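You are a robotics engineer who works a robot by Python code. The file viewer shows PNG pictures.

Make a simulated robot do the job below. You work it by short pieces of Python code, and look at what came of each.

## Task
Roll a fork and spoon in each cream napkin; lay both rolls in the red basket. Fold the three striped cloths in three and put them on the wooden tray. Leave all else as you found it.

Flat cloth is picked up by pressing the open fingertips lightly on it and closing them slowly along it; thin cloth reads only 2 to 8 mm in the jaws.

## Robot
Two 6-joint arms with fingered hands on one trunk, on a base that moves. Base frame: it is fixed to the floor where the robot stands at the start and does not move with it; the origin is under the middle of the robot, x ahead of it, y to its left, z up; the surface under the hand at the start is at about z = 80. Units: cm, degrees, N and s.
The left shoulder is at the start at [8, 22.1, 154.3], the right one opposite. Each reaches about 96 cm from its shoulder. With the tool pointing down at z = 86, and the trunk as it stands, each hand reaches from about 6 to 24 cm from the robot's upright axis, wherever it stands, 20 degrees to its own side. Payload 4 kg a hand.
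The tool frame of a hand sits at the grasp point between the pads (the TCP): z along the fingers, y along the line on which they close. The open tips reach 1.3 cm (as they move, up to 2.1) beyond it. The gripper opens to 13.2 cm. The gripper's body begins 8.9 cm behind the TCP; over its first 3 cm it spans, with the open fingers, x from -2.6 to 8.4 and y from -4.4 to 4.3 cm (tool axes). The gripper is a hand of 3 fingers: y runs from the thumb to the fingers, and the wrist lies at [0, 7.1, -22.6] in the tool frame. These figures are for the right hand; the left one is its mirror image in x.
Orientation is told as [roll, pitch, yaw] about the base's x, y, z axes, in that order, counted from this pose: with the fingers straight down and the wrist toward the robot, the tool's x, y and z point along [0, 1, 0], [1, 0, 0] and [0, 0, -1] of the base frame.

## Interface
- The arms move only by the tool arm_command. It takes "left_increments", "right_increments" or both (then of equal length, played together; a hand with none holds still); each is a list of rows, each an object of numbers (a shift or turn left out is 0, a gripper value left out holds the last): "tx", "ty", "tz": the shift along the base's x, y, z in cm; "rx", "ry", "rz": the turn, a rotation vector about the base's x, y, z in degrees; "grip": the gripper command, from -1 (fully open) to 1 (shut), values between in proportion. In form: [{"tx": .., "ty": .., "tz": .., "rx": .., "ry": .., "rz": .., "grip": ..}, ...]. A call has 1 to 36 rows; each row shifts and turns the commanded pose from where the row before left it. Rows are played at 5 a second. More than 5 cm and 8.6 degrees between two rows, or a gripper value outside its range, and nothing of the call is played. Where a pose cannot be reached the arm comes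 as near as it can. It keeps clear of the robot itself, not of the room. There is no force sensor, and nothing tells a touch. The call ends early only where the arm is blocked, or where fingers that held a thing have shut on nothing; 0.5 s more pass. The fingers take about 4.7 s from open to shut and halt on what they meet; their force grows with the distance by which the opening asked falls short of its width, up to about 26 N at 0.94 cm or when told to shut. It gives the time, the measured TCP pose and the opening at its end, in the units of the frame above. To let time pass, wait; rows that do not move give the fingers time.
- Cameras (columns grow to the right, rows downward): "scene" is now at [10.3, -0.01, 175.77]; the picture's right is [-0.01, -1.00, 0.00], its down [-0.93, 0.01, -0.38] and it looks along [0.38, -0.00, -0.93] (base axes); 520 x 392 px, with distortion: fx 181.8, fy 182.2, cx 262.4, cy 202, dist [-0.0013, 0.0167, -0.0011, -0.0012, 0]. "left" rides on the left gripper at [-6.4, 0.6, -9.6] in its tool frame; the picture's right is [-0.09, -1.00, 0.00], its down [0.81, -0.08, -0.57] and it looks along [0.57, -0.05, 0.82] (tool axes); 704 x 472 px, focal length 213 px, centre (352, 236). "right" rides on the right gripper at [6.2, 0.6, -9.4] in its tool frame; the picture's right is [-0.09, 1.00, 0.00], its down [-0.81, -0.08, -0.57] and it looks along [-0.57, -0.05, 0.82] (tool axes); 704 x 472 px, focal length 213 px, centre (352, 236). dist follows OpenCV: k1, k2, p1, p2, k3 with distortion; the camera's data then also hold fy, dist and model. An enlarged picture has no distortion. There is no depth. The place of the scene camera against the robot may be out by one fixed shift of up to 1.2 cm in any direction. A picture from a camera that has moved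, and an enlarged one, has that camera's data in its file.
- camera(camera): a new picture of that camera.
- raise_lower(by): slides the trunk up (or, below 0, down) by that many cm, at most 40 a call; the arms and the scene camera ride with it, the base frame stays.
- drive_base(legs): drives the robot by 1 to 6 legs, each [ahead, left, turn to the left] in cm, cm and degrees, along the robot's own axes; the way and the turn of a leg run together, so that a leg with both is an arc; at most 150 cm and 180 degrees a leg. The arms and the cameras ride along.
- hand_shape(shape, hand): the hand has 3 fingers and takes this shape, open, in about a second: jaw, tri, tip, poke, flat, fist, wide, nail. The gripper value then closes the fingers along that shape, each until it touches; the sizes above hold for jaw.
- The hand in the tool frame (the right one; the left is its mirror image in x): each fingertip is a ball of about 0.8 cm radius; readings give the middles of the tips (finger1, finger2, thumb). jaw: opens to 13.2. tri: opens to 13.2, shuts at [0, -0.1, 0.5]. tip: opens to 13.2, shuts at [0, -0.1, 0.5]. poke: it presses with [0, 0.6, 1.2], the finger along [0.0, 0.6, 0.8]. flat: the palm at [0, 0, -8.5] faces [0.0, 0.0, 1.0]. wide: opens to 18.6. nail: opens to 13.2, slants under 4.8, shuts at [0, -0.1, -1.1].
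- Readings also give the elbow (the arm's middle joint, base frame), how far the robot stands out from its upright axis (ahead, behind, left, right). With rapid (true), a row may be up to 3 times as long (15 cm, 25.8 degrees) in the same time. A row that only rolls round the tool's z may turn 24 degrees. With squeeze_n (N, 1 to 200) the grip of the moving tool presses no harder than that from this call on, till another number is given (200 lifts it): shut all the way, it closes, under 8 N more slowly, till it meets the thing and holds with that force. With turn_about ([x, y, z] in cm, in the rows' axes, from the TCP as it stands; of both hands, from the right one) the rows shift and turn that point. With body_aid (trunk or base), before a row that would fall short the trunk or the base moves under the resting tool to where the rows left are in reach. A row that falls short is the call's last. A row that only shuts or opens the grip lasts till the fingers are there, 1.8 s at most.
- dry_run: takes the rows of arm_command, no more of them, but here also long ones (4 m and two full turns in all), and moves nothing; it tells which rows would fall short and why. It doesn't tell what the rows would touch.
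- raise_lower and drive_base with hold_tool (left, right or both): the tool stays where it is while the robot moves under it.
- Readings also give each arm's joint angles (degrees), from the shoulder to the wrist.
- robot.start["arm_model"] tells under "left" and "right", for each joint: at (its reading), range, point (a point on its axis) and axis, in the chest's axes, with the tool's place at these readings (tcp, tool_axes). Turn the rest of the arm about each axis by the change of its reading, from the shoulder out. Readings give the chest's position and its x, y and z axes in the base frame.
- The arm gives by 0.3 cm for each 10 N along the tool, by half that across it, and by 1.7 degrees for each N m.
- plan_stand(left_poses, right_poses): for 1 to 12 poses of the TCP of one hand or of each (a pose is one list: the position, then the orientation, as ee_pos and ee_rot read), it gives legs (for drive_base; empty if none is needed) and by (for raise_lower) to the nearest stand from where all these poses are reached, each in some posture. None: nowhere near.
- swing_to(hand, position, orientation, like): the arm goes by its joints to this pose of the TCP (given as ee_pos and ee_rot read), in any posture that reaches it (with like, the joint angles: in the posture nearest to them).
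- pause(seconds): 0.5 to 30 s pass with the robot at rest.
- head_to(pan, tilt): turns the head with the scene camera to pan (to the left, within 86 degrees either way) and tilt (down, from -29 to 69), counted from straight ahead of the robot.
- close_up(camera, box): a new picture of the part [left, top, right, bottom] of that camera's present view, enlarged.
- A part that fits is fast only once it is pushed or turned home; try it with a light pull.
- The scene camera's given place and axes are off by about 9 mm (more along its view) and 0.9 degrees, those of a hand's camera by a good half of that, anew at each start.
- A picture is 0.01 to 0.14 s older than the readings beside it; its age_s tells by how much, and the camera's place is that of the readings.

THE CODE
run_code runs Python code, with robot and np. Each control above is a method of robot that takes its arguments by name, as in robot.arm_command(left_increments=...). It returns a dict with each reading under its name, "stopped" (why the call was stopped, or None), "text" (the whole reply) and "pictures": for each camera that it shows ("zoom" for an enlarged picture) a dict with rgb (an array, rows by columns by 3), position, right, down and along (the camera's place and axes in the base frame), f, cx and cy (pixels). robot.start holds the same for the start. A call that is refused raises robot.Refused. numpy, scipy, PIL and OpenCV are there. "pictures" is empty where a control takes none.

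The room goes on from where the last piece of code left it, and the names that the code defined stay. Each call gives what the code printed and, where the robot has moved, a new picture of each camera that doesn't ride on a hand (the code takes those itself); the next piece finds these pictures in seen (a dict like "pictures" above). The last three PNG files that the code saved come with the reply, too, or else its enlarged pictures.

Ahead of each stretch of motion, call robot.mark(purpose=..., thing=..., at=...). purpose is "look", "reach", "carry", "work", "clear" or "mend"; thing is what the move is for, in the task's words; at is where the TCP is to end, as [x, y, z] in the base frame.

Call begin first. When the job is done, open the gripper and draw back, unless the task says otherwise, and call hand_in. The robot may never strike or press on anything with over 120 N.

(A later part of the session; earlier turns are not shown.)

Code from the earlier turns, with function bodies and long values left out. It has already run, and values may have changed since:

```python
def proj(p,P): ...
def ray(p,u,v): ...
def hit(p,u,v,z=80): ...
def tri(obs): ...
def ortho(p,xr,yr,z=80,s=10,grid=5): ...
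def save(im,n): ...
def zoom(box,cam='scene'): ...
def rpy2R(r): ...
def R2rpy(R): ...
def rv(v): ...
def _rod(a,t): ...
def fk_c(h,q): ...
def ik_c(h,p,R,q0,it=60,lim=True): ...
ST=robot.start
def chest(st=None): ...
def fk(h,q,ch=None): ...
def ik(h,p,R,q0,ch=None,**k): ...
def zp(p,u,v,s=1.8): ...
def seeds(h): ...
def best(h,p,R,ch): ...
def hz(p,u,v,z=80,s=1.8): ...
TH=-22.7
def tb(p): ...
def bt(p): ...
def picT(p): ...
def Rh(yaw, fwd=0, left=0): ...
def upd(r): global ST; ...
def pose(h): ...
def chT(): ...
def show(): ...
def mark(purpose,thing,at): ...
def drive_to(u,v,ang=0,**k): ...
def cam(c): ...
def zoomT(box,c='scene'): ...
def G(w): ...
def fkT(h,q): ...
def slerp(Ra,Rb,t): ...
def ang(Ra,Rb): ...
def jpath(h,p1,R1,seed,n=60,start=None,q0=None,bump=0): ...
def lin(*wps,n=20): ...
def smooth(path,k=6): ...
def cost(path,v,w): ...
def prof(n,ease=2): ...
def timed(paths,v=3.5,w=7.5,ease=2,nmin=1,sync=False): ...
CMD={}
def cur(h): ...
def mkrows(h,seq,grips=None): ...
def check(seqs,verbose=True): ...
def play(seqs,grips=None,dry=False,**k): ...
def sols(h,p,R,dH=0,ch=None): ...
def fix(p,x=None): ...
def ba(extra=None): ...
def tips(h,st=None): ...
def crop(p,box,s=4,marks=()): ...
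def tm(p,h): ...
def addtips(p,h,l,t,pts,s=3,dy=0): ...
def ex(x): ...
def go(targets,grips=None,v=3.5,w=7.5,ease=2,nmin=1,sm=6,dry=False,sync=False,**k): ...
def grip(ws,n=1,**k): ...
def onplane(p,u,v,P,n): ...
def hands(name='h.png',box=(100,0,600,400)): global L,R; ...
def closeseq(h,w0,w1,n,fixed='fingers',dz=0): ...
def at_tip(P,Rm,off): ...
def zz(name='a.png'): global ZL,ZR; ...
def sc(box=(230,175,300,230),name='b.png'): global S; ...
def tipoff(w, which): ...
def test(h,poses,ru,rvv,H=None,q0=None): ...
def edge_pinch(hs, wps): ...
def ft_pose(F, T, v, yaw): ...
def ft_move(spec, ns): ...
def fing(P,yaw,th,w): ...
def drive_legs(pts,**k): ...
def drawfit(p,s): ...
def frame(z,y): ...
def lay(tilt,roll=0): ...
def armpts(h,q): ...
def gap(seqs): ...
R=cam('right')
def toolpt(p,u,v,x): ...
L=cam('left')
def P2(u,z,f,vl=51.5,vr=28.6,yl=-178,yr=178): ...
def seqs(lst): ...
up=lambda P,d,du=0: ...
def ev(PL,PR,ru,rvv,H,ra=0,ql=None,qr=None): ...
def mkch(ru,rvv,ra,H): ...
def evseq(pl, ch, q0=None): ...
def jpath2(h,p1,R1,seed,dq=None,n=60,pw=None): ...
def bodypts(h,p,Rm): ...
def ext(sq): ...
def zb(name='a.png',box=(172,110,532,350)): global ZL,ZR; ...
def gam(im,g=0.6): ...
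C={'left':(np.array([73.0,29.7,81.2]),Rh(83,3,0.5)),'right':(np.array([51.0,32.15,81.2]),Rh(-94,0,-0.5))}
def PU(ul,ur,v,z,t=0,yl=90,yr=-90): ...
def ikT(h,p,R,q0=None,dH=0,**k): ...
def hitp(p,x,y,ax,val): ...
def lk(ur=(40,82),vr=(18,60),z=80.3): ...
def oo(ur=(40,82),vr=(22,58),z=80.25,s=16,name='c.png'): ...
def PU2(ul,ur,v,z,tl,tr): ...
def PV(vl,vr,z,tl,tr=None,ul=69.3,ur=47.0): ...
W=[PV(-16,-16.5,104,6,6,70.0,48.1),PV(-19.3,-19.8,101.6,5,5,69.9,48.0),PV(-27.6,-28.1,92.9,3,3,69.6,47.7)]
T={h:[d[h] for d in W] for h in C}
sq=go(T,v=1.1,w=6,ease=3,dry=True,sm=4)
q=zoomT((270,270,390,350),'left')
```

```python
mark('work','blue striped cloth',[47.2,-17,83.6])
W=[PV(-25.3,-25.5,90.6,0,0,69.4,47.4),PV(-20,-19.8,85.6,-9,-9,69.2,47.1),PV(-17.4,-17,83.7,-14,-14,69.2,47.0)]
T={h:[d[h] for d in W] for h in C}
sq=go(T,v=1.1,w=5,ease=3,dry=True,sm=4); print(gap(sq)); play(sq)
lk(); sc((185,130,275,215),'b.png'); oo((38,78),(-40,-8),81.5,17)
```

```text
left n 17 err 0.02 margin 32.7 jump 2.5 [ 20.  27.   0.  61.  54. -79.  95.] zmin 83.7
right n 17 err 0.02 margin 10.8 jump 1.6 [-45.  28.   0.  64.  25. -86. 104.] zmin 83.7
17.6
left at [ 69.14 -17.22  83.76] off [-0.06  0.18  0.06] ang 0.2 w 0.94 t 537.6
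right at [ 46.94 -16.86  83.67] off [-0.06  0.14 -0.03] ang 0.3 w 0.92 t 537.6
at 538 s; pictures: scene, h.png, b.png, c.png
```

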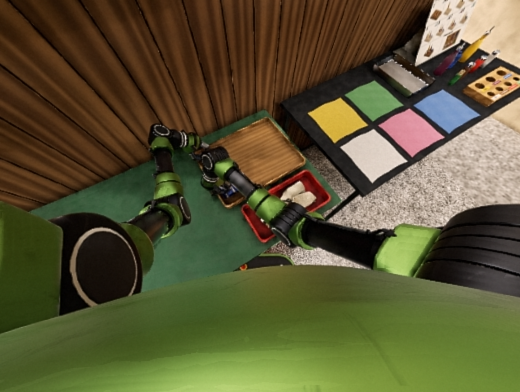

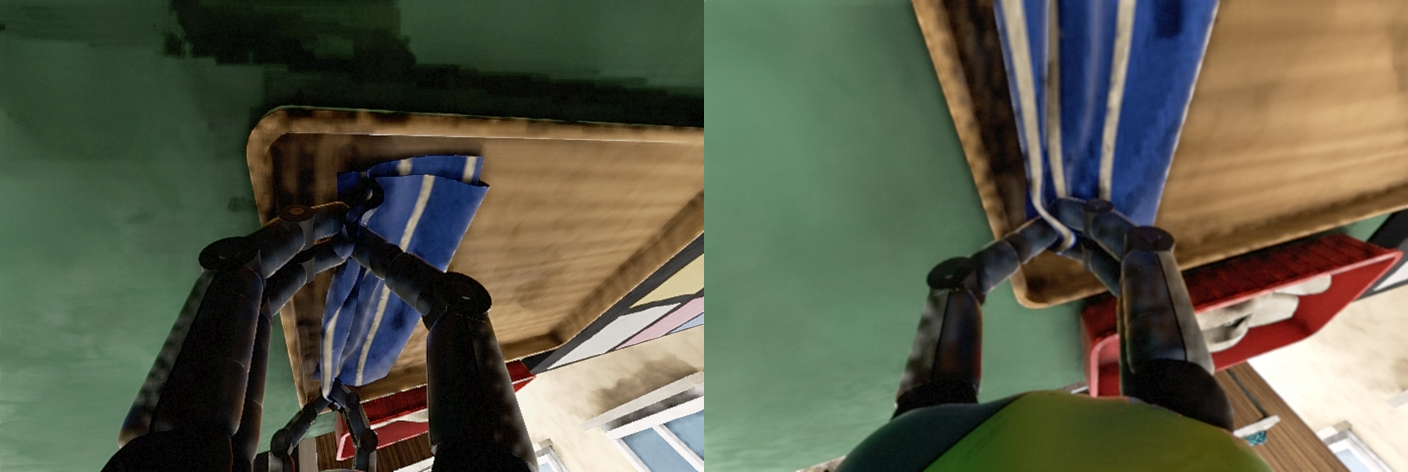

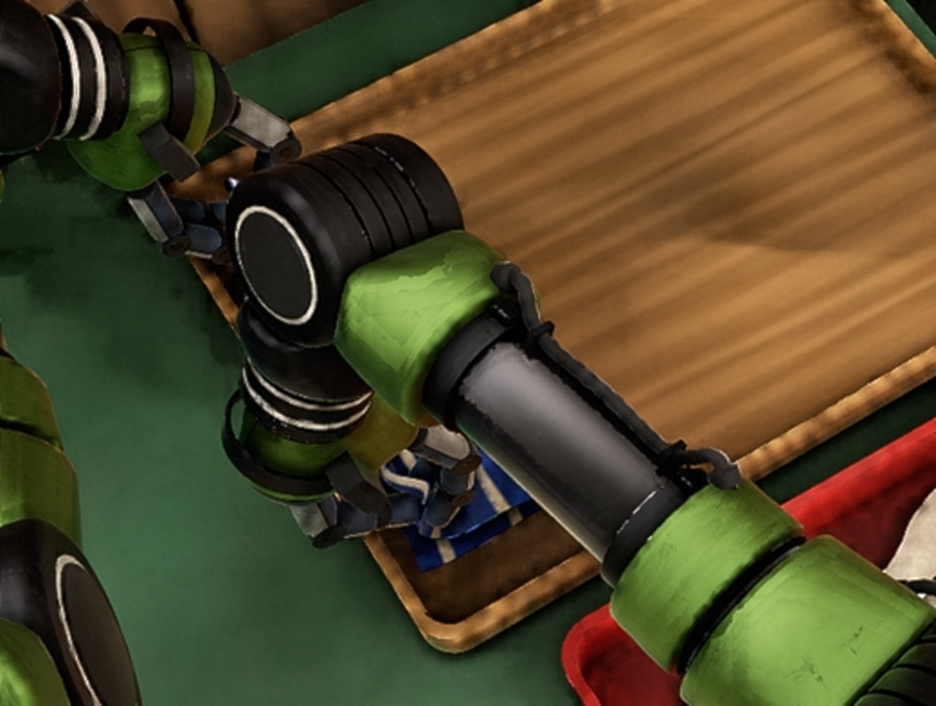

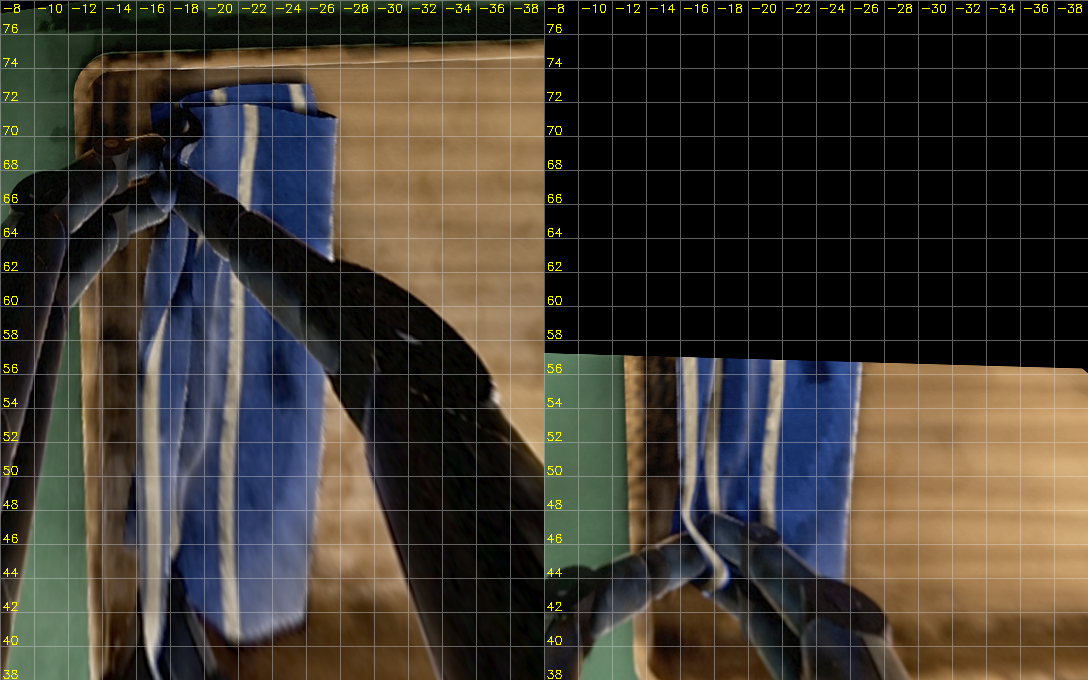

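```python
mark('clear','blue striped cloth',[45,-8,96])
W=[PV(-17.2,-16.8,83.9,-14,-14,69.2,47.0),PV(-17.0,-16.6,84.2,-14,-14,69.2,47.0),PV(-16.8,-16.4,84.4,-14,-14,69.2,47.0),PV(-16.6,-16.2,84.5,-14,-14,69.2,47.0)]
play(seqs(W),{h:[1.4,2.0,2.2,2.2] for h in C})
W=[PV(-14.8,-14.4,85.2,-14,-14,69.2,47.0),PV(-12.5,-12.5,88,-9,-9,69.2,47.0),PV(-9,-20,95,0,0,66,38)]
T={h:[d[h] for d in W] for h in C}
sq=go(T,v=1.8,w=5,ease=3,dry=True,sm=4); print(gap(sq)); play(sq)
lk(); sc((185,130,275,215),'b.png'); oo((38,78),(-40,-8),81.5,17)
```

```text
left at [ 69.11 -16.38  84.55] off [-0.09  0.22  0.05] ang 0.2 w 2.25 t 539.0
right at [ 46.91 -16.15  84.54] off [-0.09  0.05  0.04] ang 0.3 w 2.25 t 539.0
left n 14 err 0.01 margin 13.1 jump 3.1 [  22.   22.    0.   91.   40. -102.  112.] zmin 84.6
right n 14 err 0.01 margin 8.5 jump 5.1 [ -37.   14.    0.  103.   42. -106.  112.] zmin 84.7
16.4
left at [65.88 -8.75 95.03] off [-0.12  0.25  0.03] ang 0.1 w 2.21 t 542.4
right at [ 37.89 -19.87  94.93] off [-0.11  0.13 -0.07] ang 0.2 w 2.25 t 542.4
at 542 s; pictures: scene, h.png, b.png, c.png
```

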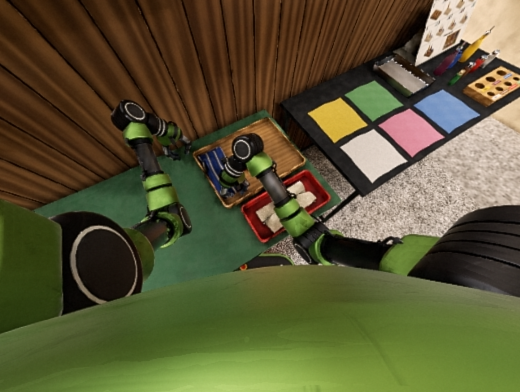

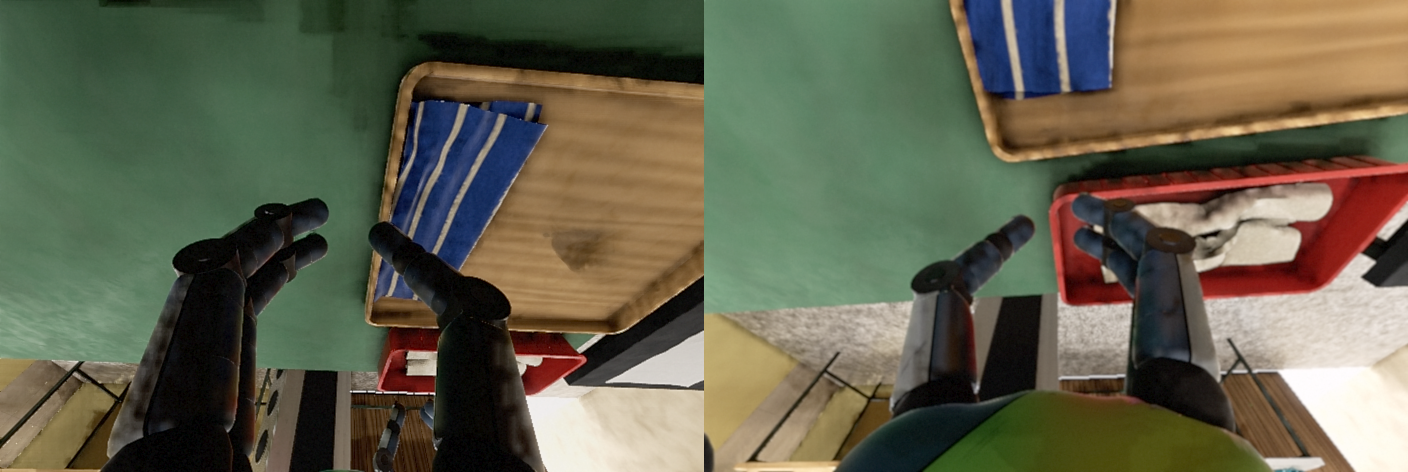

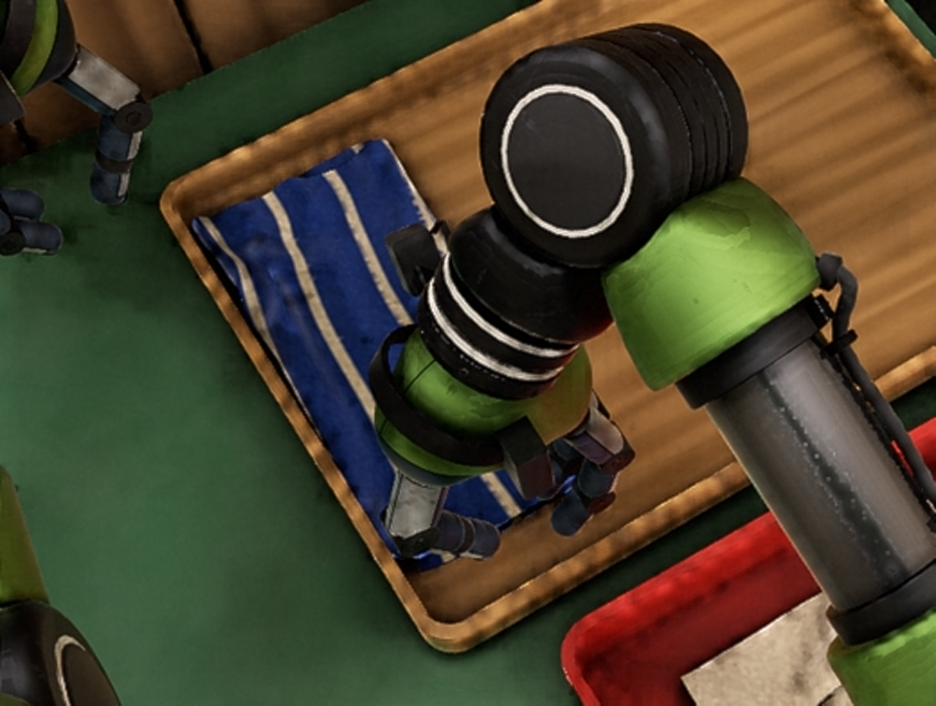

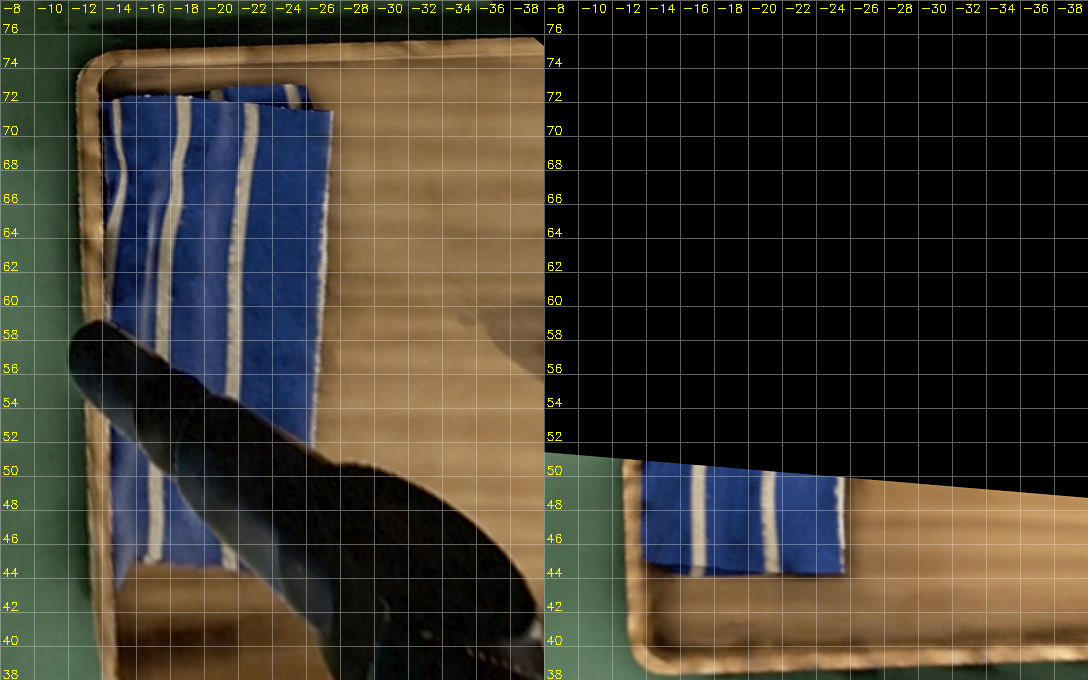

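```python
def rel(f,l,z,yaw,fwd=0):
    c,A_=chT(); x,y,a=ST['robot x, y, heading']; o=bt([x,y,0]); a=a-TH
    return (o+rv([0,0,a])@np.array([f,l,0])+[0,0,z],rv([0,0,a])@Rh(yaw,fwd))
A={'left':rel(48,15,99,-172,8),'right':rel(48,-15,99,172,8)}
for h in A: print(h,sols(h,*A[h]))
for a,b in((6,10),(10,16)):
    paths={'left':jpath2('left',*A['left'],[-15,0,0,110,-15,-75,-160],[a,0,0,0,0,0,0]),'right':jpath2('right',*A['right'],[-15,0,0,110,-15,-75,-160],[b,0,0,0,0,0,0],pw=[0.6,1,1,1,1,1,1])}
    sq=timed(paths,v=4.5,w=8.5,ease=2,sync=True); print(a,b,check(sq),gap(sq)); ext(sq)
    for h in sq: print(h,np.round(np.array([p for p,_ in sq[h]])[::4],0).tolist())
```

```text
left [array([ -15.7,   -3.5,    0. ,  129.4,  -16.9,  -80.7, -160. ])]
right [array([ -14.1,   -3.8,    0. ,  129.6,  -15.6,  -80.3, -161.4])]
left n 39 err 0.01 margin 12.0 jump 7.8 [ -16.   -3.    0.  129.  -17.  -81. -160.] zmin 95.0
right n 39 err 0.01 margin 8.7 jump 7.9 [ -14.   -4.    0.  130.  -16.  -80. -161.] zmin 94.9
6 10 True 17.6
left umax 78.8 zmin 93.4
right umax 53.3 zmin 93.5
left [[66.0, -9.0, 95.0], [70.0, -9.0, 96.0], [73.0, -12.0, 98.0], [73.0, -16.0, 101.0], [69.0, -21.0, 104.0], [64.0, -25.0, 104.0], [58.0, -28.0, 103.0], [52.0, -28.0, 101.0], [48.0, -25.0, 99.0], [47.0, -22.0, 99.0]]
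right [[39.0, -21.0, 95.0], [44.0, -30.0, 96.0], [48.0, -37.0, 99.0], [49.0, -40.0, 102.0], [49.0, -42.0, 104.0], [47.0, -41.0, 104.0], [44.0, -40.0, 103.0], [40.0, -40.0, 101.0], [36.0, -42.0, 99.0], [32.0, -46.0, 99.0]]
left n 39 err 0.01 margin 12.0 jump 8.1 [ -16.   -3.    0.  129.  -17.  -81. -160.] zmin 95.0
right n 39 err 0.01 margin 8.7 jump 8.1 [ -14.   -4.    0.  130.  -16.  -80. -161.] zmin 94.9
10 16 True 22.7
left umax 79.6 zmin 93.4
right umax 51.7 zmin 93.5
left [[66.0, -9.0, 95.0], [71.0, -8.0, 96.0], [74.0, -9.0, 98.0], [74.0, -13.0, 102.0], [71.0, -18.0, 104.0], [66.0, -22.0, 104.0], [59.0, -25.0, 103.0], [53.0, -26.0, 101.0], [49.0, -25.0, 99.0], [47.0, -22.0, 99.0]]
right [[39.0, -21.0, 95.0], [44.0, -32.0, 96.0], [48.0, -41.0, 99.0], [48.0, -46.0, 102.0], [47.0, -47.0, 104.0], [46.0, -47.0, 104.0], [43.0, -45.0, 103.0], [39.0, -44.0, 101.0], [35.0, -44.0, 99.0], [32.0, -46.0, 99.0]]
at 542 s; pictures: none, as the robot has not moved
```

```python
mark('reach','red striped cloth',[44,62,83])
paths={'left':jpath2('left',*A['left'],[-15,0,0,110,-15,-75,-160],[6,0,0,0,0,0,0]),'right':jpath2('right',*A['right'],[-15,0,0,110,-15,-75,-160],[10,0,0,0,0,0,0],pw=[0.6,1,1,1,1,1,1])}
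sq=timed(paths,v=4.5,w=8.5,ease=2,sync=True); play(sq,{'left':4.6,'right':4.6})
sc((185,125,285,215),'d.png'); S_blue=S
drive_to(-17,66,0); CMD.clear(); show()
sc((190,105,320,215),'b.png'); lk()
```

```text
left at [ 46.59 -21.13  99.12] off [-0.09  0.22  0.1 ] ang 0.1 w 4.55 t 552.1
right at [ 31.07 -46.85  98.95] off [-0.08  0.16 -0.06] ang 0.4 w 4.6 t 552.1
left [32.04 79.7  99.14] [   1.1    8.  -173.3] w 4.55 jaw q [-15.7, -4.3, 0.0, 130.6, -16.9, -80.9, -160.2]
right [31.35 49.68 98.95] [ -1.2   7.9 170.8] w 4.6 jaw q [-14.5, -4.5, 0.0, 130.5, -15.6, -80.3, -161.3]
robot [-16.46  66.11] -1.6 H 141.03 t 556.7
at 557 s; pictures: scene, d.png, b.png, h.png
```

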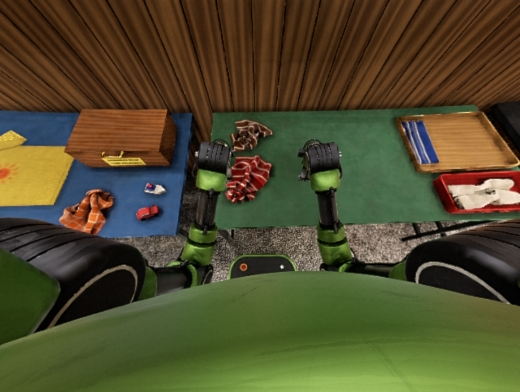

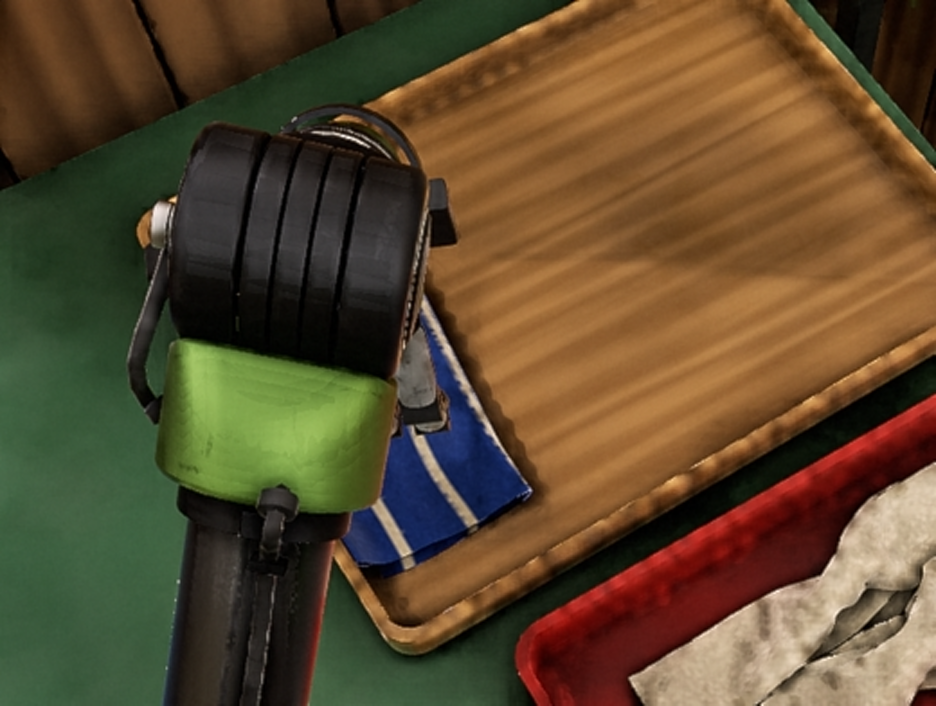

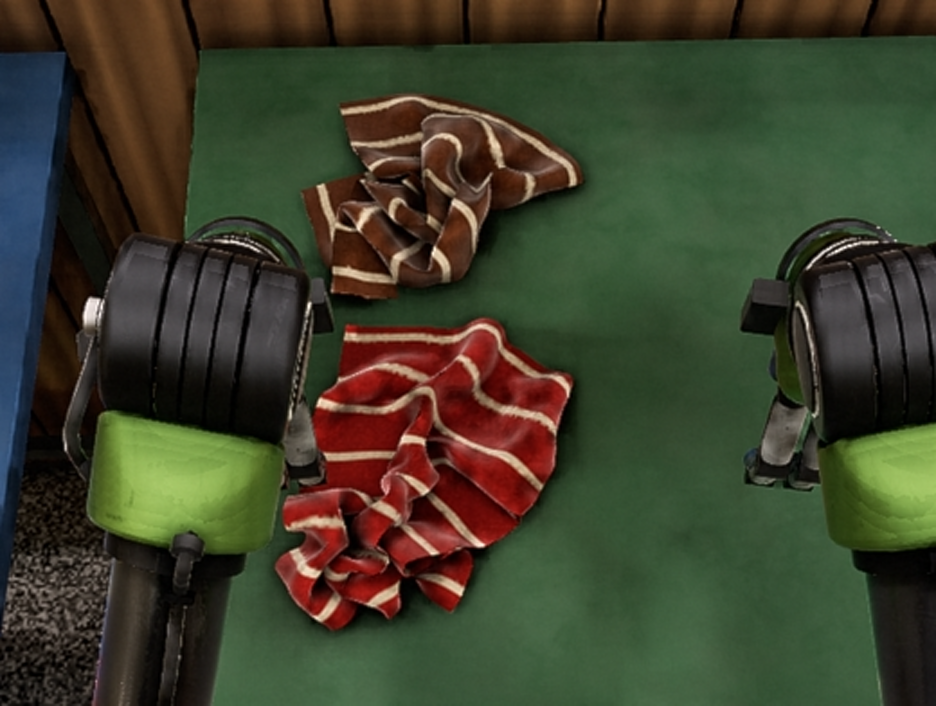

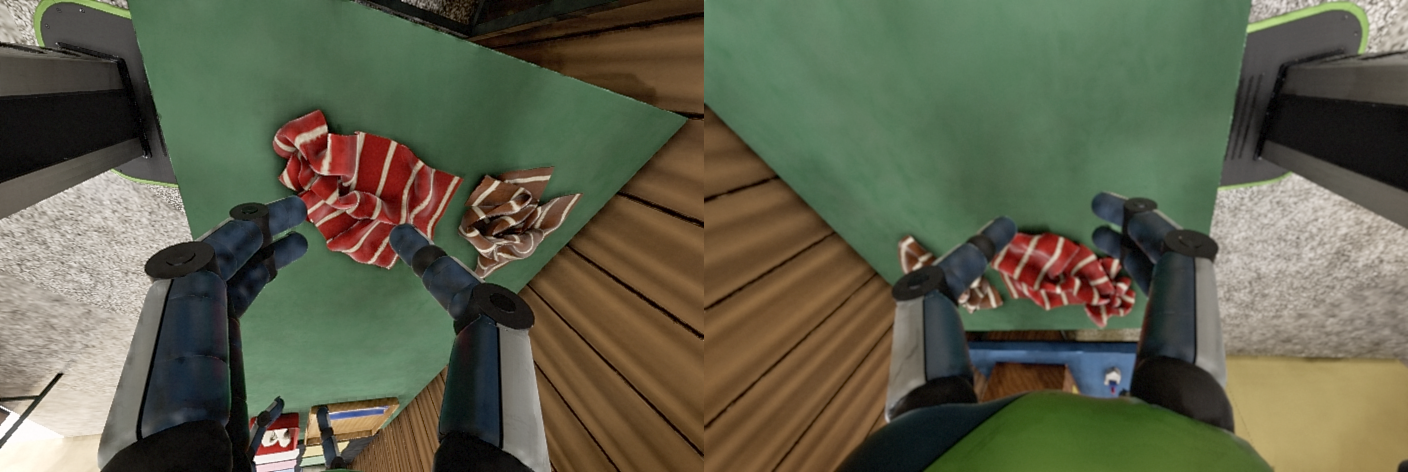

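```python
sc((225,148,285,196),'b.png')
ZL=zoomT((310,130,490,290),'left'); ZR=zoomT((270,205,390,305),'right'); save(ZL['rgb'],'a.png'); save(ZR['rgb'],'d.png'); print(ZL['rgb'].shape,ZR['rgb'].shape)
```

```text
(472, 704, 3) (472, 704, 3)
at 557 s; pictures: b.png, a.png, d.png
```

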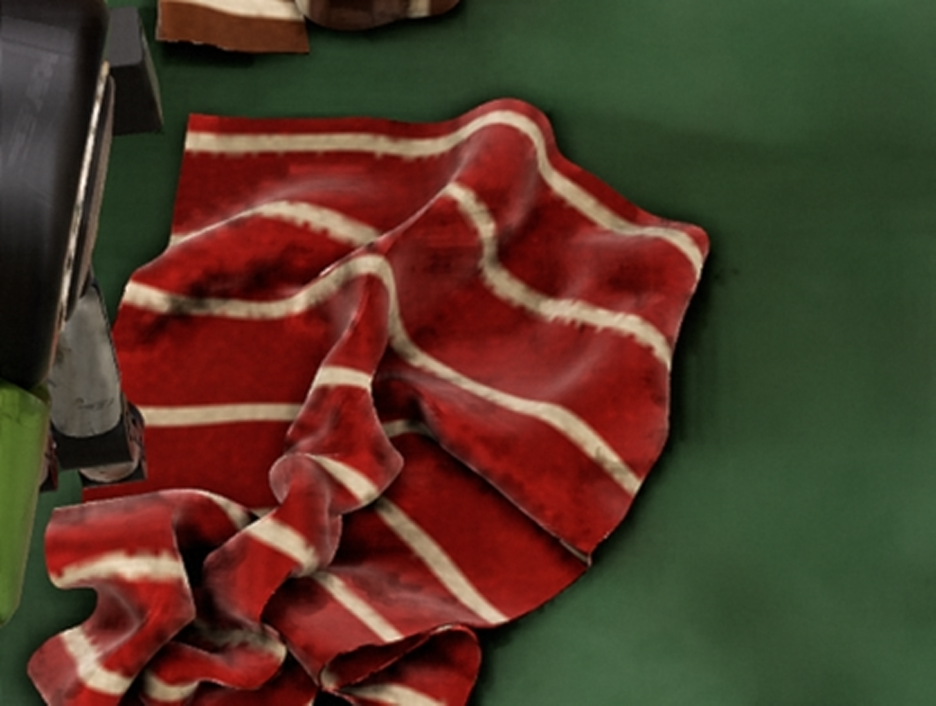

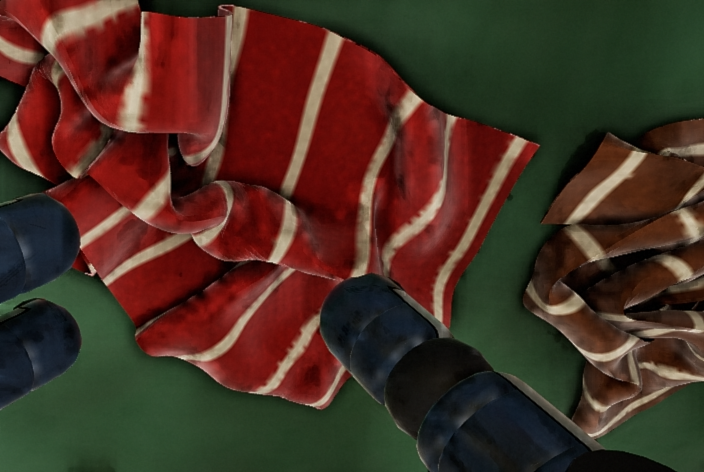

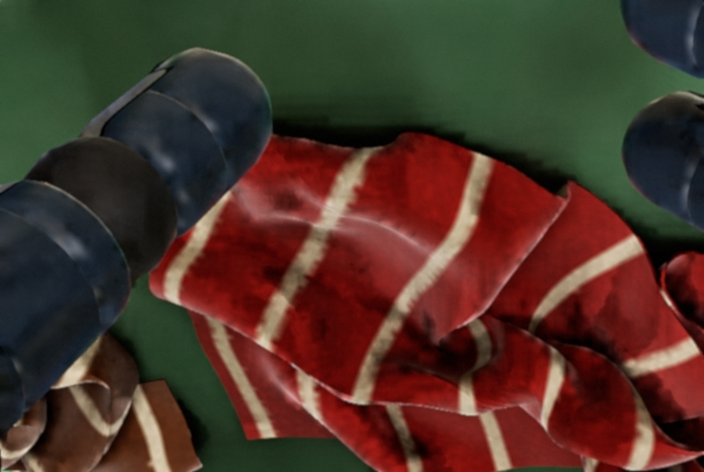

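```python
Sf,Lf,Rf=fix(S),fix(ZL),fix(ZR)
def t3(n,*a):
    P,e=tri(list(a)); print(n,np.round(P,1),np.round(e,2)); return P
t3('Lcorner',zp(Sf,190,114),(Lf,539,146),(Rf,246,438))
t3('Rhump',zp(Sf,708,235),(Lf,322,408))
t3('R s2 end',zp(Sf,668,365),(Rf,365,148))
t3('R s3 end',zp(Sf,638,490),(Rf,482,153))
t3('ridge s1',zp(Sf,505,120),(Rf,172,297))
t3('L s2 top',zp(Sf,280,208),(Lf,443,185))
t3('L s2 end',zp(Sf,170,243),(Lf,450,117))
t3('L s3 end',zp(Sf,125,293),(Lf,415,96))
for x,y in[(440,122),(560,152),(650,212),(700,275),(680,315)]: print((x,y),np.round(hit(*zp(Sf,x,y),80.3),1))
save(ortho(Sf,(30,58),(55,88),80.3,28,2),'c.png')
```

```text
Lcorner [51.8 78.7 81. ] [0.16 0.08 0.1 ]
Rhump [46.1 60.5 81.4] [0.01 0.01]
R s2 end [40.4 62.1 81.9] [0.23 0.23]
R s3 end [36.3 63.3 81.1] [0.02 0.02]
ridge s1 [50.  67.4 82.9] [0.06 0.06]
L s2 top [48.7 75.5 79.6] [0.12 0.12]
L s2 end [46.8 79.3 80.5] [0.06 0.06]
L s3 end [43.4 80.4 82.7] [0.04 0.04]
(440, 122) [51.9 69.8 80.3]
(560, 152) [50.5 65.5 80.3]
(650, 212) [47.9 62.4 80.3]
(700, 275) [45.2 60.7 80.3]
(680, 315) [43.6 61.5 80.3]
at 557 s; pictures: c.png
```

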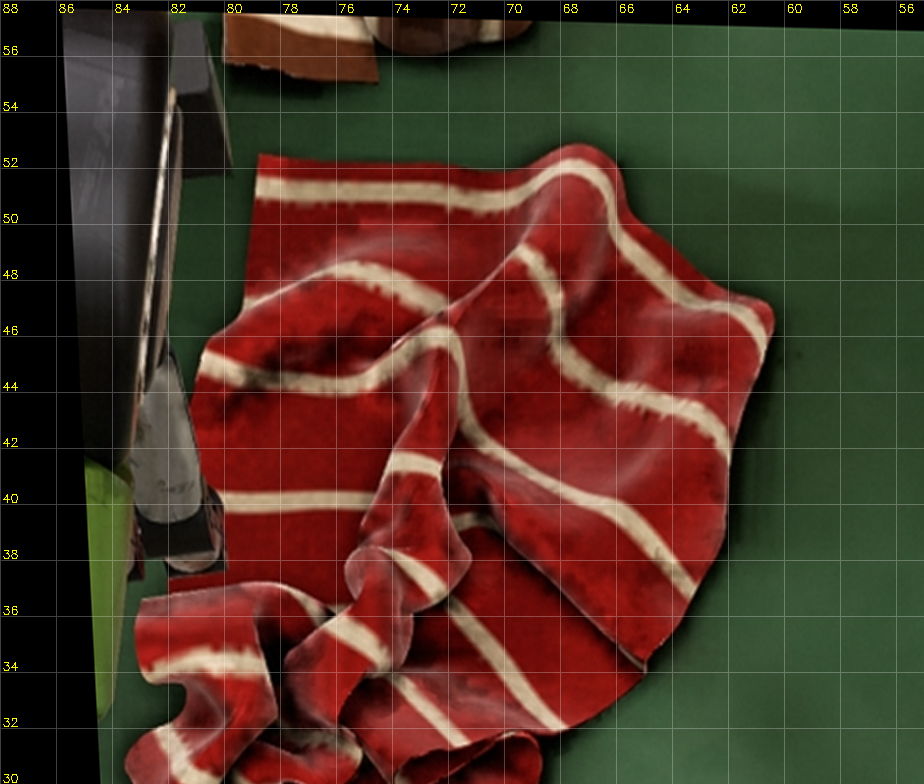

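```python
G_={'left':(np.array([49.8,76.7,81.25]),Rh(-174,-1)),'right':(np.array([45.3,62.4,81.35]),Rh(158,-2))}
T={h:[up(G_[h],9,-3),up(G_[h],3.6)] for h in G_}
sq=go(T,v=3.0,dry=True); print(gap(sq), gap({h:[G_[h]] for h in G_}))
for h in G_: print(sols(h,*G_[h]))
```

```text
left n 11 err 0.02 margin 11.6 jump 7.2 [ -12.   23.    0.   72.  -14.  -59. -157.] zmin 84.8
right n 11 err 0.00 margin 12.1 jump 7.7 [ -25.   24.    0.   71.  -29.  -69. -131.] zmin 84.9
11.5 11.5
[array([ -11.8,   23.4,    0. ,   65.7,  -15.2,  -52.8, -155.6])]
[array([ -25. ,   24.4,    0. ,   64.5,  -29.9,  -64. , -127.4])]
at 557 s; pictures: none, as the robot has not moved
```

```python
G_={'left':(np.array([49.8,76.9,81.25]),Rh(-181,-1,0)),'right':(np.array([45.2,62.6,81.35]),Rh(183,-2,2))}
T={h:[up(G_[h],9,-3),up(G_[h],3.6)] for h in G_}
sq=go(T,v=3.0,dry=True); print(gap(sq), gap({h:[G_[h]] for h in G_}))
for h in G_: print(sols(h,*G_[h]))
```

```text
left n 11 err 0.02 margin 4.5 jump 7.1 [ -11.   22.    0.   73.   -8.  -58. -167.] zmin 84.8
right n 11 err 0.02 margin 10.9 jump 7.0 [ -22.   21.    0.   76.  -10.  -60. -160.] zmin 84.9
15.0 15.0
[array([ -10.7,   22.9,    0. ,   66.4,   -8.9,  -51.3, -165.7])]
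[array([ -21.6,   20.9,    0. ,   69.8,  -10.9,  -54.1, -158.6])]
at 557 s; pictures: none, as the robot has not moved
```

```python
mark('reach','red striped cloth',[45.2,62.6,81.35])
play(sq,{'left':3.6,'right':4.6})
lk(); zb()
```

```text
left at [49.82 76.87 84.82] off [ 0.02 -0.03 -0.03] ang 0.1 w 3.63 t 559.4
right at [45.24 62.61 84.99] off [0.04 0.01 0.04] ang 0.1 w 4.6 t 559.4
at 559 s; pictures: scene, h.png, a.png
```

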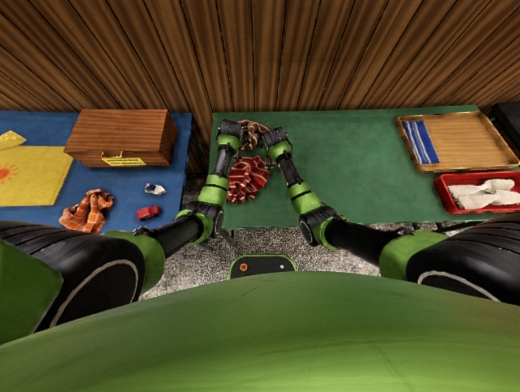

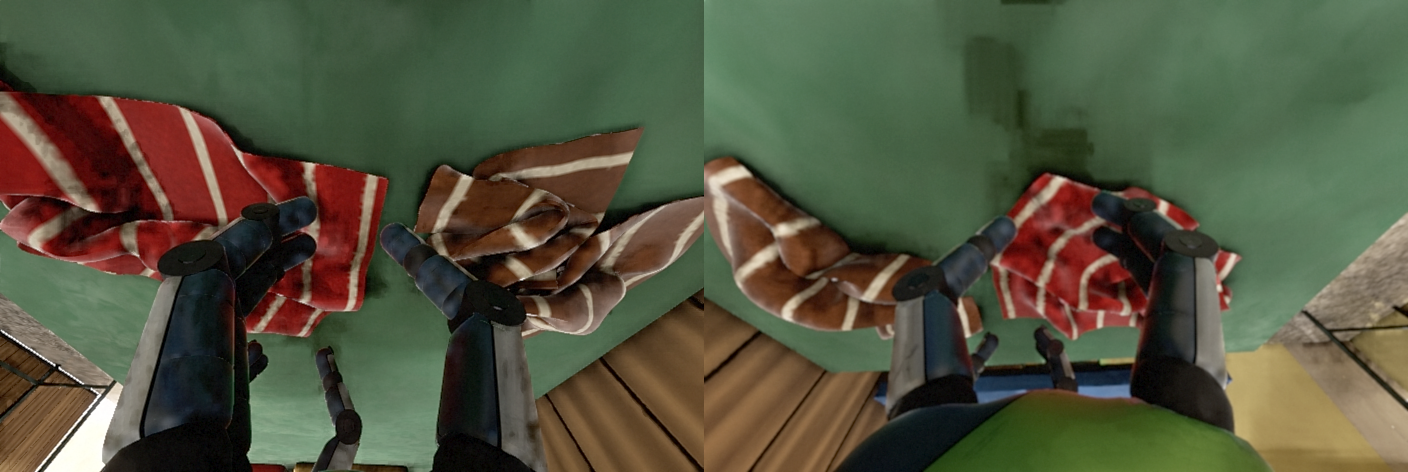

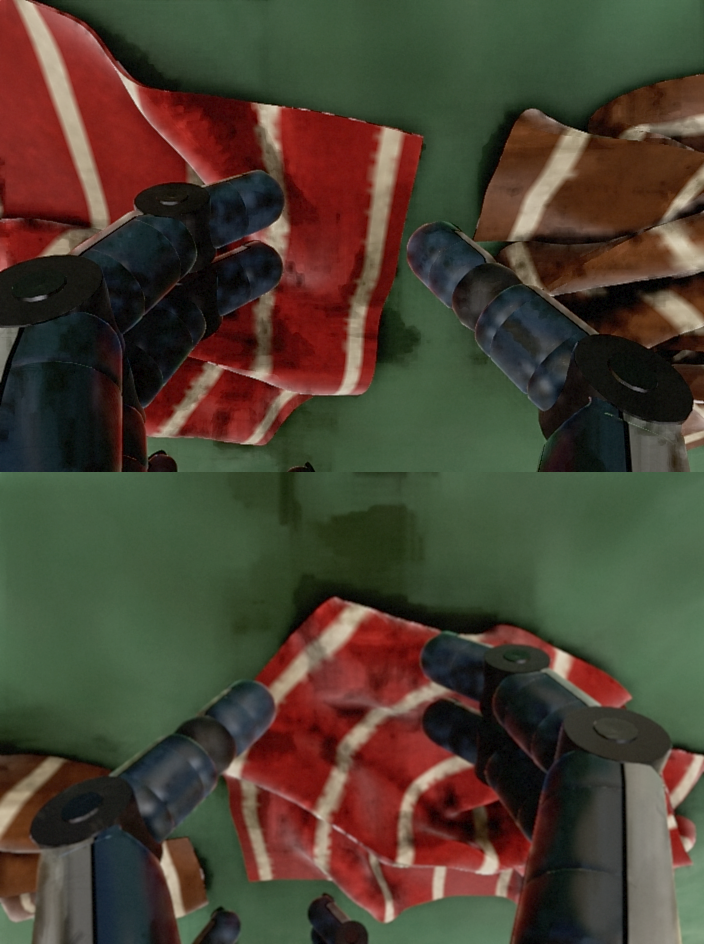

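```python
save(np.hstack([ortho(fix(L),(38,58),(66,84),80.3,30,2),ortho(fix(R),(38,58),(54,72),81.0,30,2)]),'c.png')
```

```text
at 559 s; pictures: c.png
```

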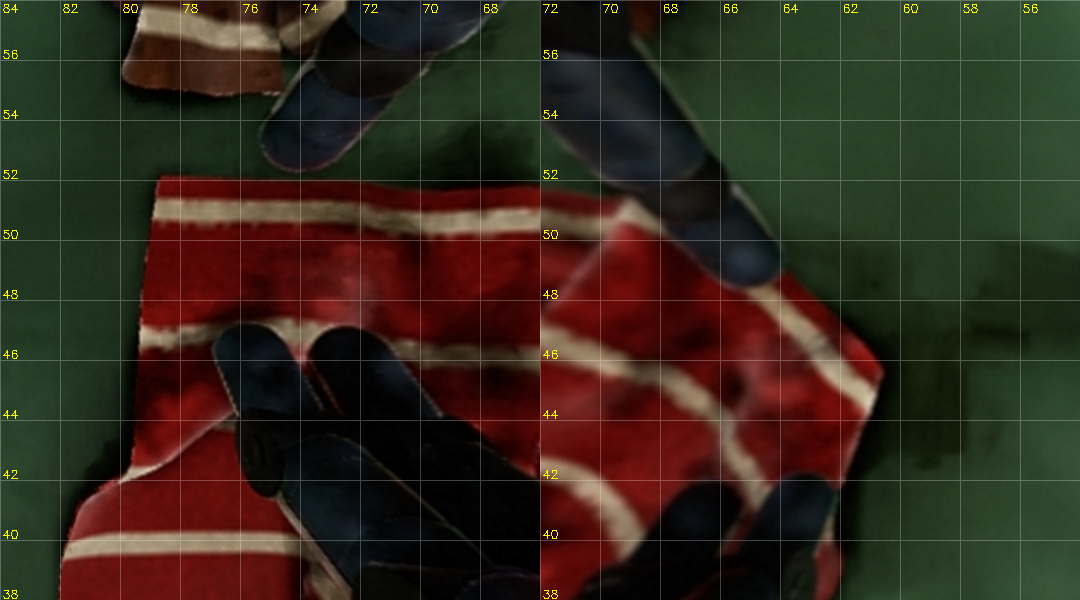

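```python
G_={'left':(np.array([49.3,76.6,81.25]),Rh(-181,-0.5,0)),'right':(np.array([44.7,63.0,81.3]),Rh(183,-1,2))}
print(gap({h:[G_[h]] for h in G_}))
go({h:[G_[h]] for h in G_},v=1.2,ease=3)
mark('work','red striped cloth',[50,50,122])
wl=list(np.linspace(3.6,1.2,8)[1:]); wr=list(np.linspace(4.6,1.2,8)[1:])
play({h:[up(G_[h],-0.1*min(i,3)/3) for i in range(9)] for h in G_},{'left':wl+[0,0],'right':wr+[0,0]})
zb()
```

```text
14.4
left at [49.32 76.54 81.5 ] off [ 0.02 -0.06  0.25] ang 0.2 w 3.68 t 561.4
right at [44.74 62.99 81.52] off [ 0.04 -0.01  0.22] ang 0.2 w 4.62 t 561.4
left at [49.27 76.54 81.22] off [-0.03 -0.06  0.07] ang 0.1 w 1.03 t 564.1
right at [44.65 63.02 81.32] off [-0.05  0.02  0.12] ang 0.1 w 1.38 t 564.1
at 564 s; pictures: scene, a.png
```

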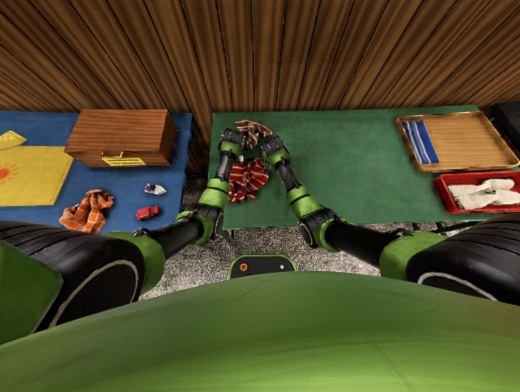

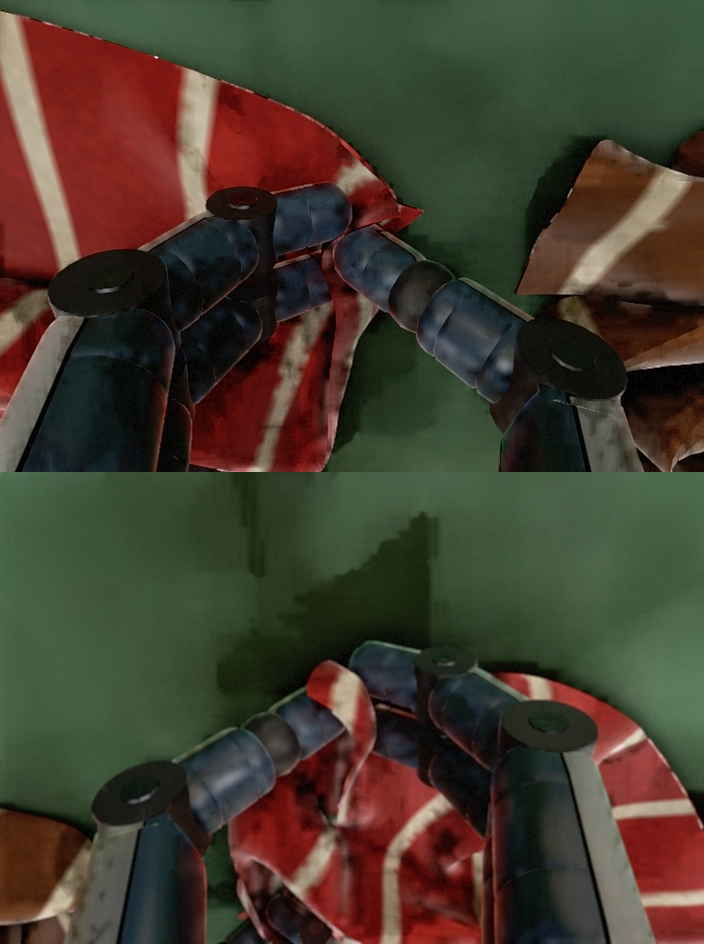

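```python
def PN(u,z,f,vc,sep=22.4,dl=0,dzl=0,yaw=178):
    return {'left':(np.array([u+dl,vc+sep/2,z+dzl]),Rh(-yaw,f)),'right':(np.array([u,vc-sep/2,z]),Rh(yaw,f))}
q0={h:np.array(ST[h+'_joint angles']) for h in C}
for ru in(-22,-26,-30):
  for H in(141,146):
    o=[]
    for a in[(48,123,35),(55,118,35),(21.5,82.5,25),(30.3,81.2,0),(13,111.5,15),(13,111.5,30),(26,94,10),(12.5,82.5,25),(10,79,35)]:
        r=evseq([PN(*a,0)],mkch(ru,0,0,H),q0); o.append(None if not r else (min(r['mg']),int(r['gap'])))
    print(ru,H,o)
```

```text
-22 141 [(2, 21), (5, 21), (36, 21), (14, 21), None, None, (14, 21), (30, 21), (30, 21)]
-22 146 [(4, 21), (7, 21), (44, 21), (16, 21), None, None, (17, 21), (34, 21), (34, 21)]
-26 141 [(3, 21), (6, 21), (40, 21), (12, 21), None, None, (12, 21), (32, 21), (33, 21)]
-26 146 [(5, 21), (8, 21), (49, 21), (15, 21), None, None, (15, 21), (38, 21), (37, 21)]
-30 141 [(3, 21), (6, 21), (38, 21), (11, 21), None, None, (10, 21), (35, 21), (37, 21)]
-30 146 [(5, 21), (9, 21), (50, 21), (14, 21), (2, 21), (0, 21), (13, 21), (43, 21), (41, 21)]
at 564 s; pictures: none, as the robot has not moved
```

```python
for ru in(-22,-26,-30):
  for H in(150,155):
    o=[]
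    for a in[(48,123,35),(55,118,35),(21.5,82.5,25),(30.3,81.2,0),(13,111.5,15),(13,111.5,30),(26,94,10),(12.5,82.5,25),(10,79,35)]:
        r=evseq([PN(*a,0,yaw=177)],mkch(ru,0,0,H),q0); o.append(None if not r else (min(r['mg']),int(r['gap'])))
    print(ru,H,o)
print(evseq([PN(48,123,35,0)],mkch(-26,0,0,146),q0)); print(evseq([PN(13,111.5,15,0)],mkch(-30,0,0,146),q0))
```

```text
-22 150 [(8, 21), (11, 21), (46, 21), (21, 21), None, None, (21, 21), (36, 21), (38, 21)]
-22 155 [(11, 21), (14, 21), (50, 21), (26, 21), (3, 21), (6, 21), (26, 21), (40, 21), (41, 21)]
-26 150 [(8, 21), (12, 21), (51, 21), (19, 21), (1, 21), (1, 21), (19, 21), (40, 21), (41, 21)]
-26 155 [(11, 21), (15, 21), (55, 21), (25, 21), (7, 21), (9, 21), (23, 21), (44, 21), (46, 21)]
-30 150 [(8, 21), (13, 21), (57, 21), (18, 21), (6, 21), (5, 21), (17, 21), (45, 21), (44, 21)]
-30 155 [(11, 21), (17, 21), (60, 21), (26, 21), (12, 21), (12, 21), (20, 21), (49, 21), (50, 21)]
{'mg': (5, 5), 'gap': np.float64(21.9), 'ez': 115, 'ql': array([ -13.,   30.,    0.,  106.,  -16.,  -62., -167.]), 'qr': array([ -13.,   30.,    0.,  106.,  -16.,  -62., -167.])}
{'mg': (2, 2), 'gap': np.float64(21.9), 'ez': 108, 'ql': array([ -26.,   -7.,    0.,  145.,  -23.,  -87., -161.]), 'qr': array([ -27.,   -7.,    0.,  145.,  -23.,  -87., -161.])}
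at 564 s; pictures: none, as the robot has not moved
```

```python
W=[{'left':up(G_['left'],4,-0.7),'right':(G_['right'][0]+np.array([0.3,-1.5,4]),Rh(181,0,1))},PN(45,96,12,66.5,20.5,1),PN(43,111,28,65.5,22,0,yaw=177)]
T={h:[d[h] for d in W] for h in C}
sq=go(T,v=2.5,ease=3,dry=True); print(gap(sq)); play(sq)
upd(robot.raise_lower(by=13)); CMD.clear(); show()
sc((200,105,330,225),'b.png'); lk()
```

```text
left n 16 err 0.02 margin 6.0 jump 6.1 [ -18.   10.    0.  128.  -21.  -72. -164.] zmin 81.7
right n 16 err 0.02 margin 7.3 jump 5.2 [ -19.   11.    0.  126.  -19.  -72. -165.] zmin 81.8
14.5
left at [ 42.89  75.62 111.04] off [-0.11 -0.88  0.04] ang 0.9 w 0.81 t 567.7
right at [ 42.92  55.29 111.08] off [-0.08  0.79  0.08] ang 0.6 w 1.08 t 567.7
left [ 42.83  75.58 124.05] [   2.2   28.2 -176.9] w 0.81 jaw q [-19.0, 9.6, 0.0, 128.6, -21.1, -72.6, -162.9]
right [ 42.9   55.26 124.02] [ -2.1  28.  176.8] w 1.08 jaw q [-19.9, 10.7, 0.0, 127.1, -19.4, -72.0, -164.1]
robot [-16.45  66.11] -1.6 H 154.02 t 569.8
at 570 s; pictures: scene, b.png, h.png
```

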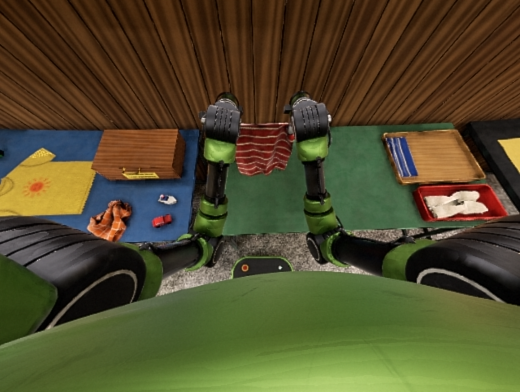

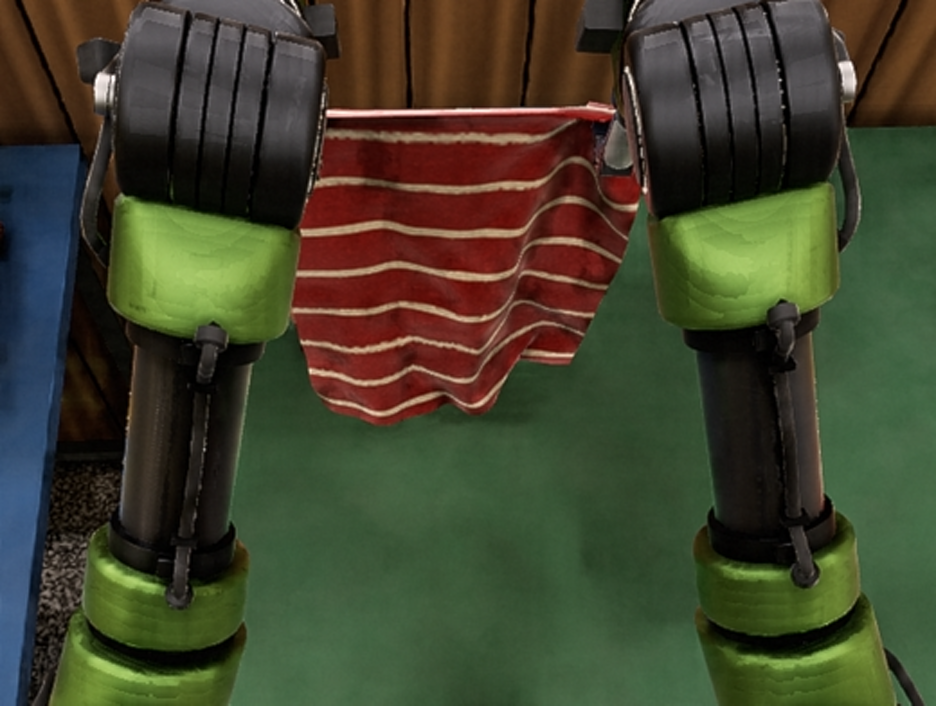

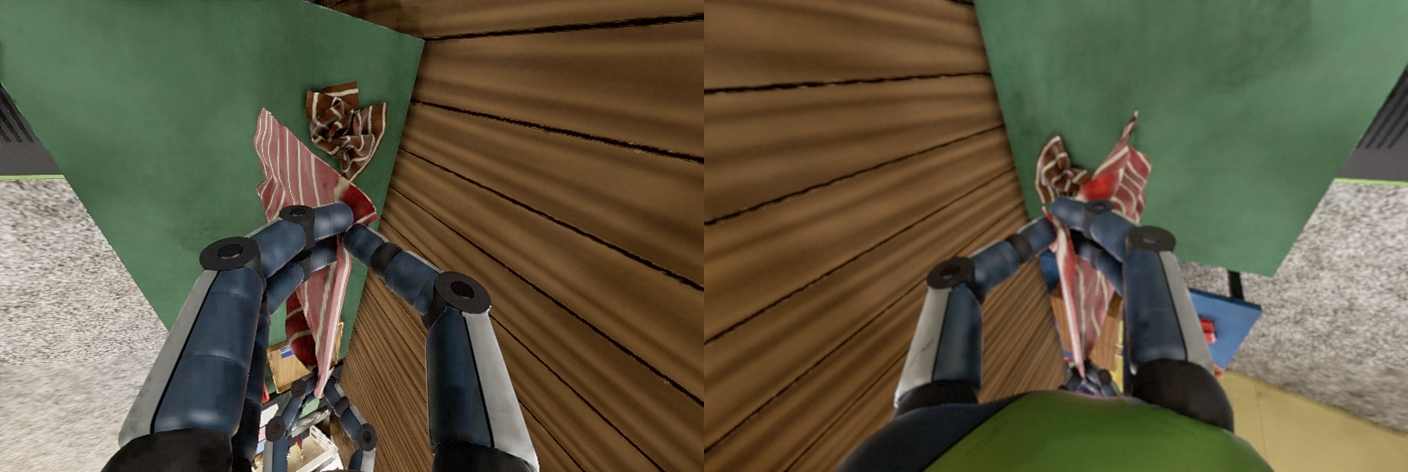

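```python
for h in C: CMD[h]=up(sq[h][-1],13)
W=PN(43,124,28,65.5,19.7,0,yaw=177)
go({h:[W[h]] for h in W},v=0.6)
mark('carry','red striped cloth',[21.5,12,82.5])
drive_to(-26,22,0); CMD.clear(); show()
sc((200,105,330,225),'b.png'); lk()
```

```text
left at [ 42.96  75.11 124.04] off [-0.04 -0.24  0.04] ang 0.2 w 0.76 t 574.2
right at [ 42.94  55.78 124.  ] off [-0.06  0.13  0.  ] ang 0.1 w 0.99 t 574.2
left [ 33.25  31.76 124.07] [   1.6   28.2 -175. ] w 0.69 jaw q [-20.0, 10.1, 0.0, 128.1, -22.6, -72.9, -162.4]
right [ 33.88  12.47 124.02] [ -1.7  28.  178.5] w 0.99 jaw q [-21.0, 11.1, 0.0, 126.7, -21.0, -72.3, -163.4]
robot [-25.1   20.98] 0.4 H 154.0 t 577.6
at 578 s; pictures: scene, b.png, h.png
```

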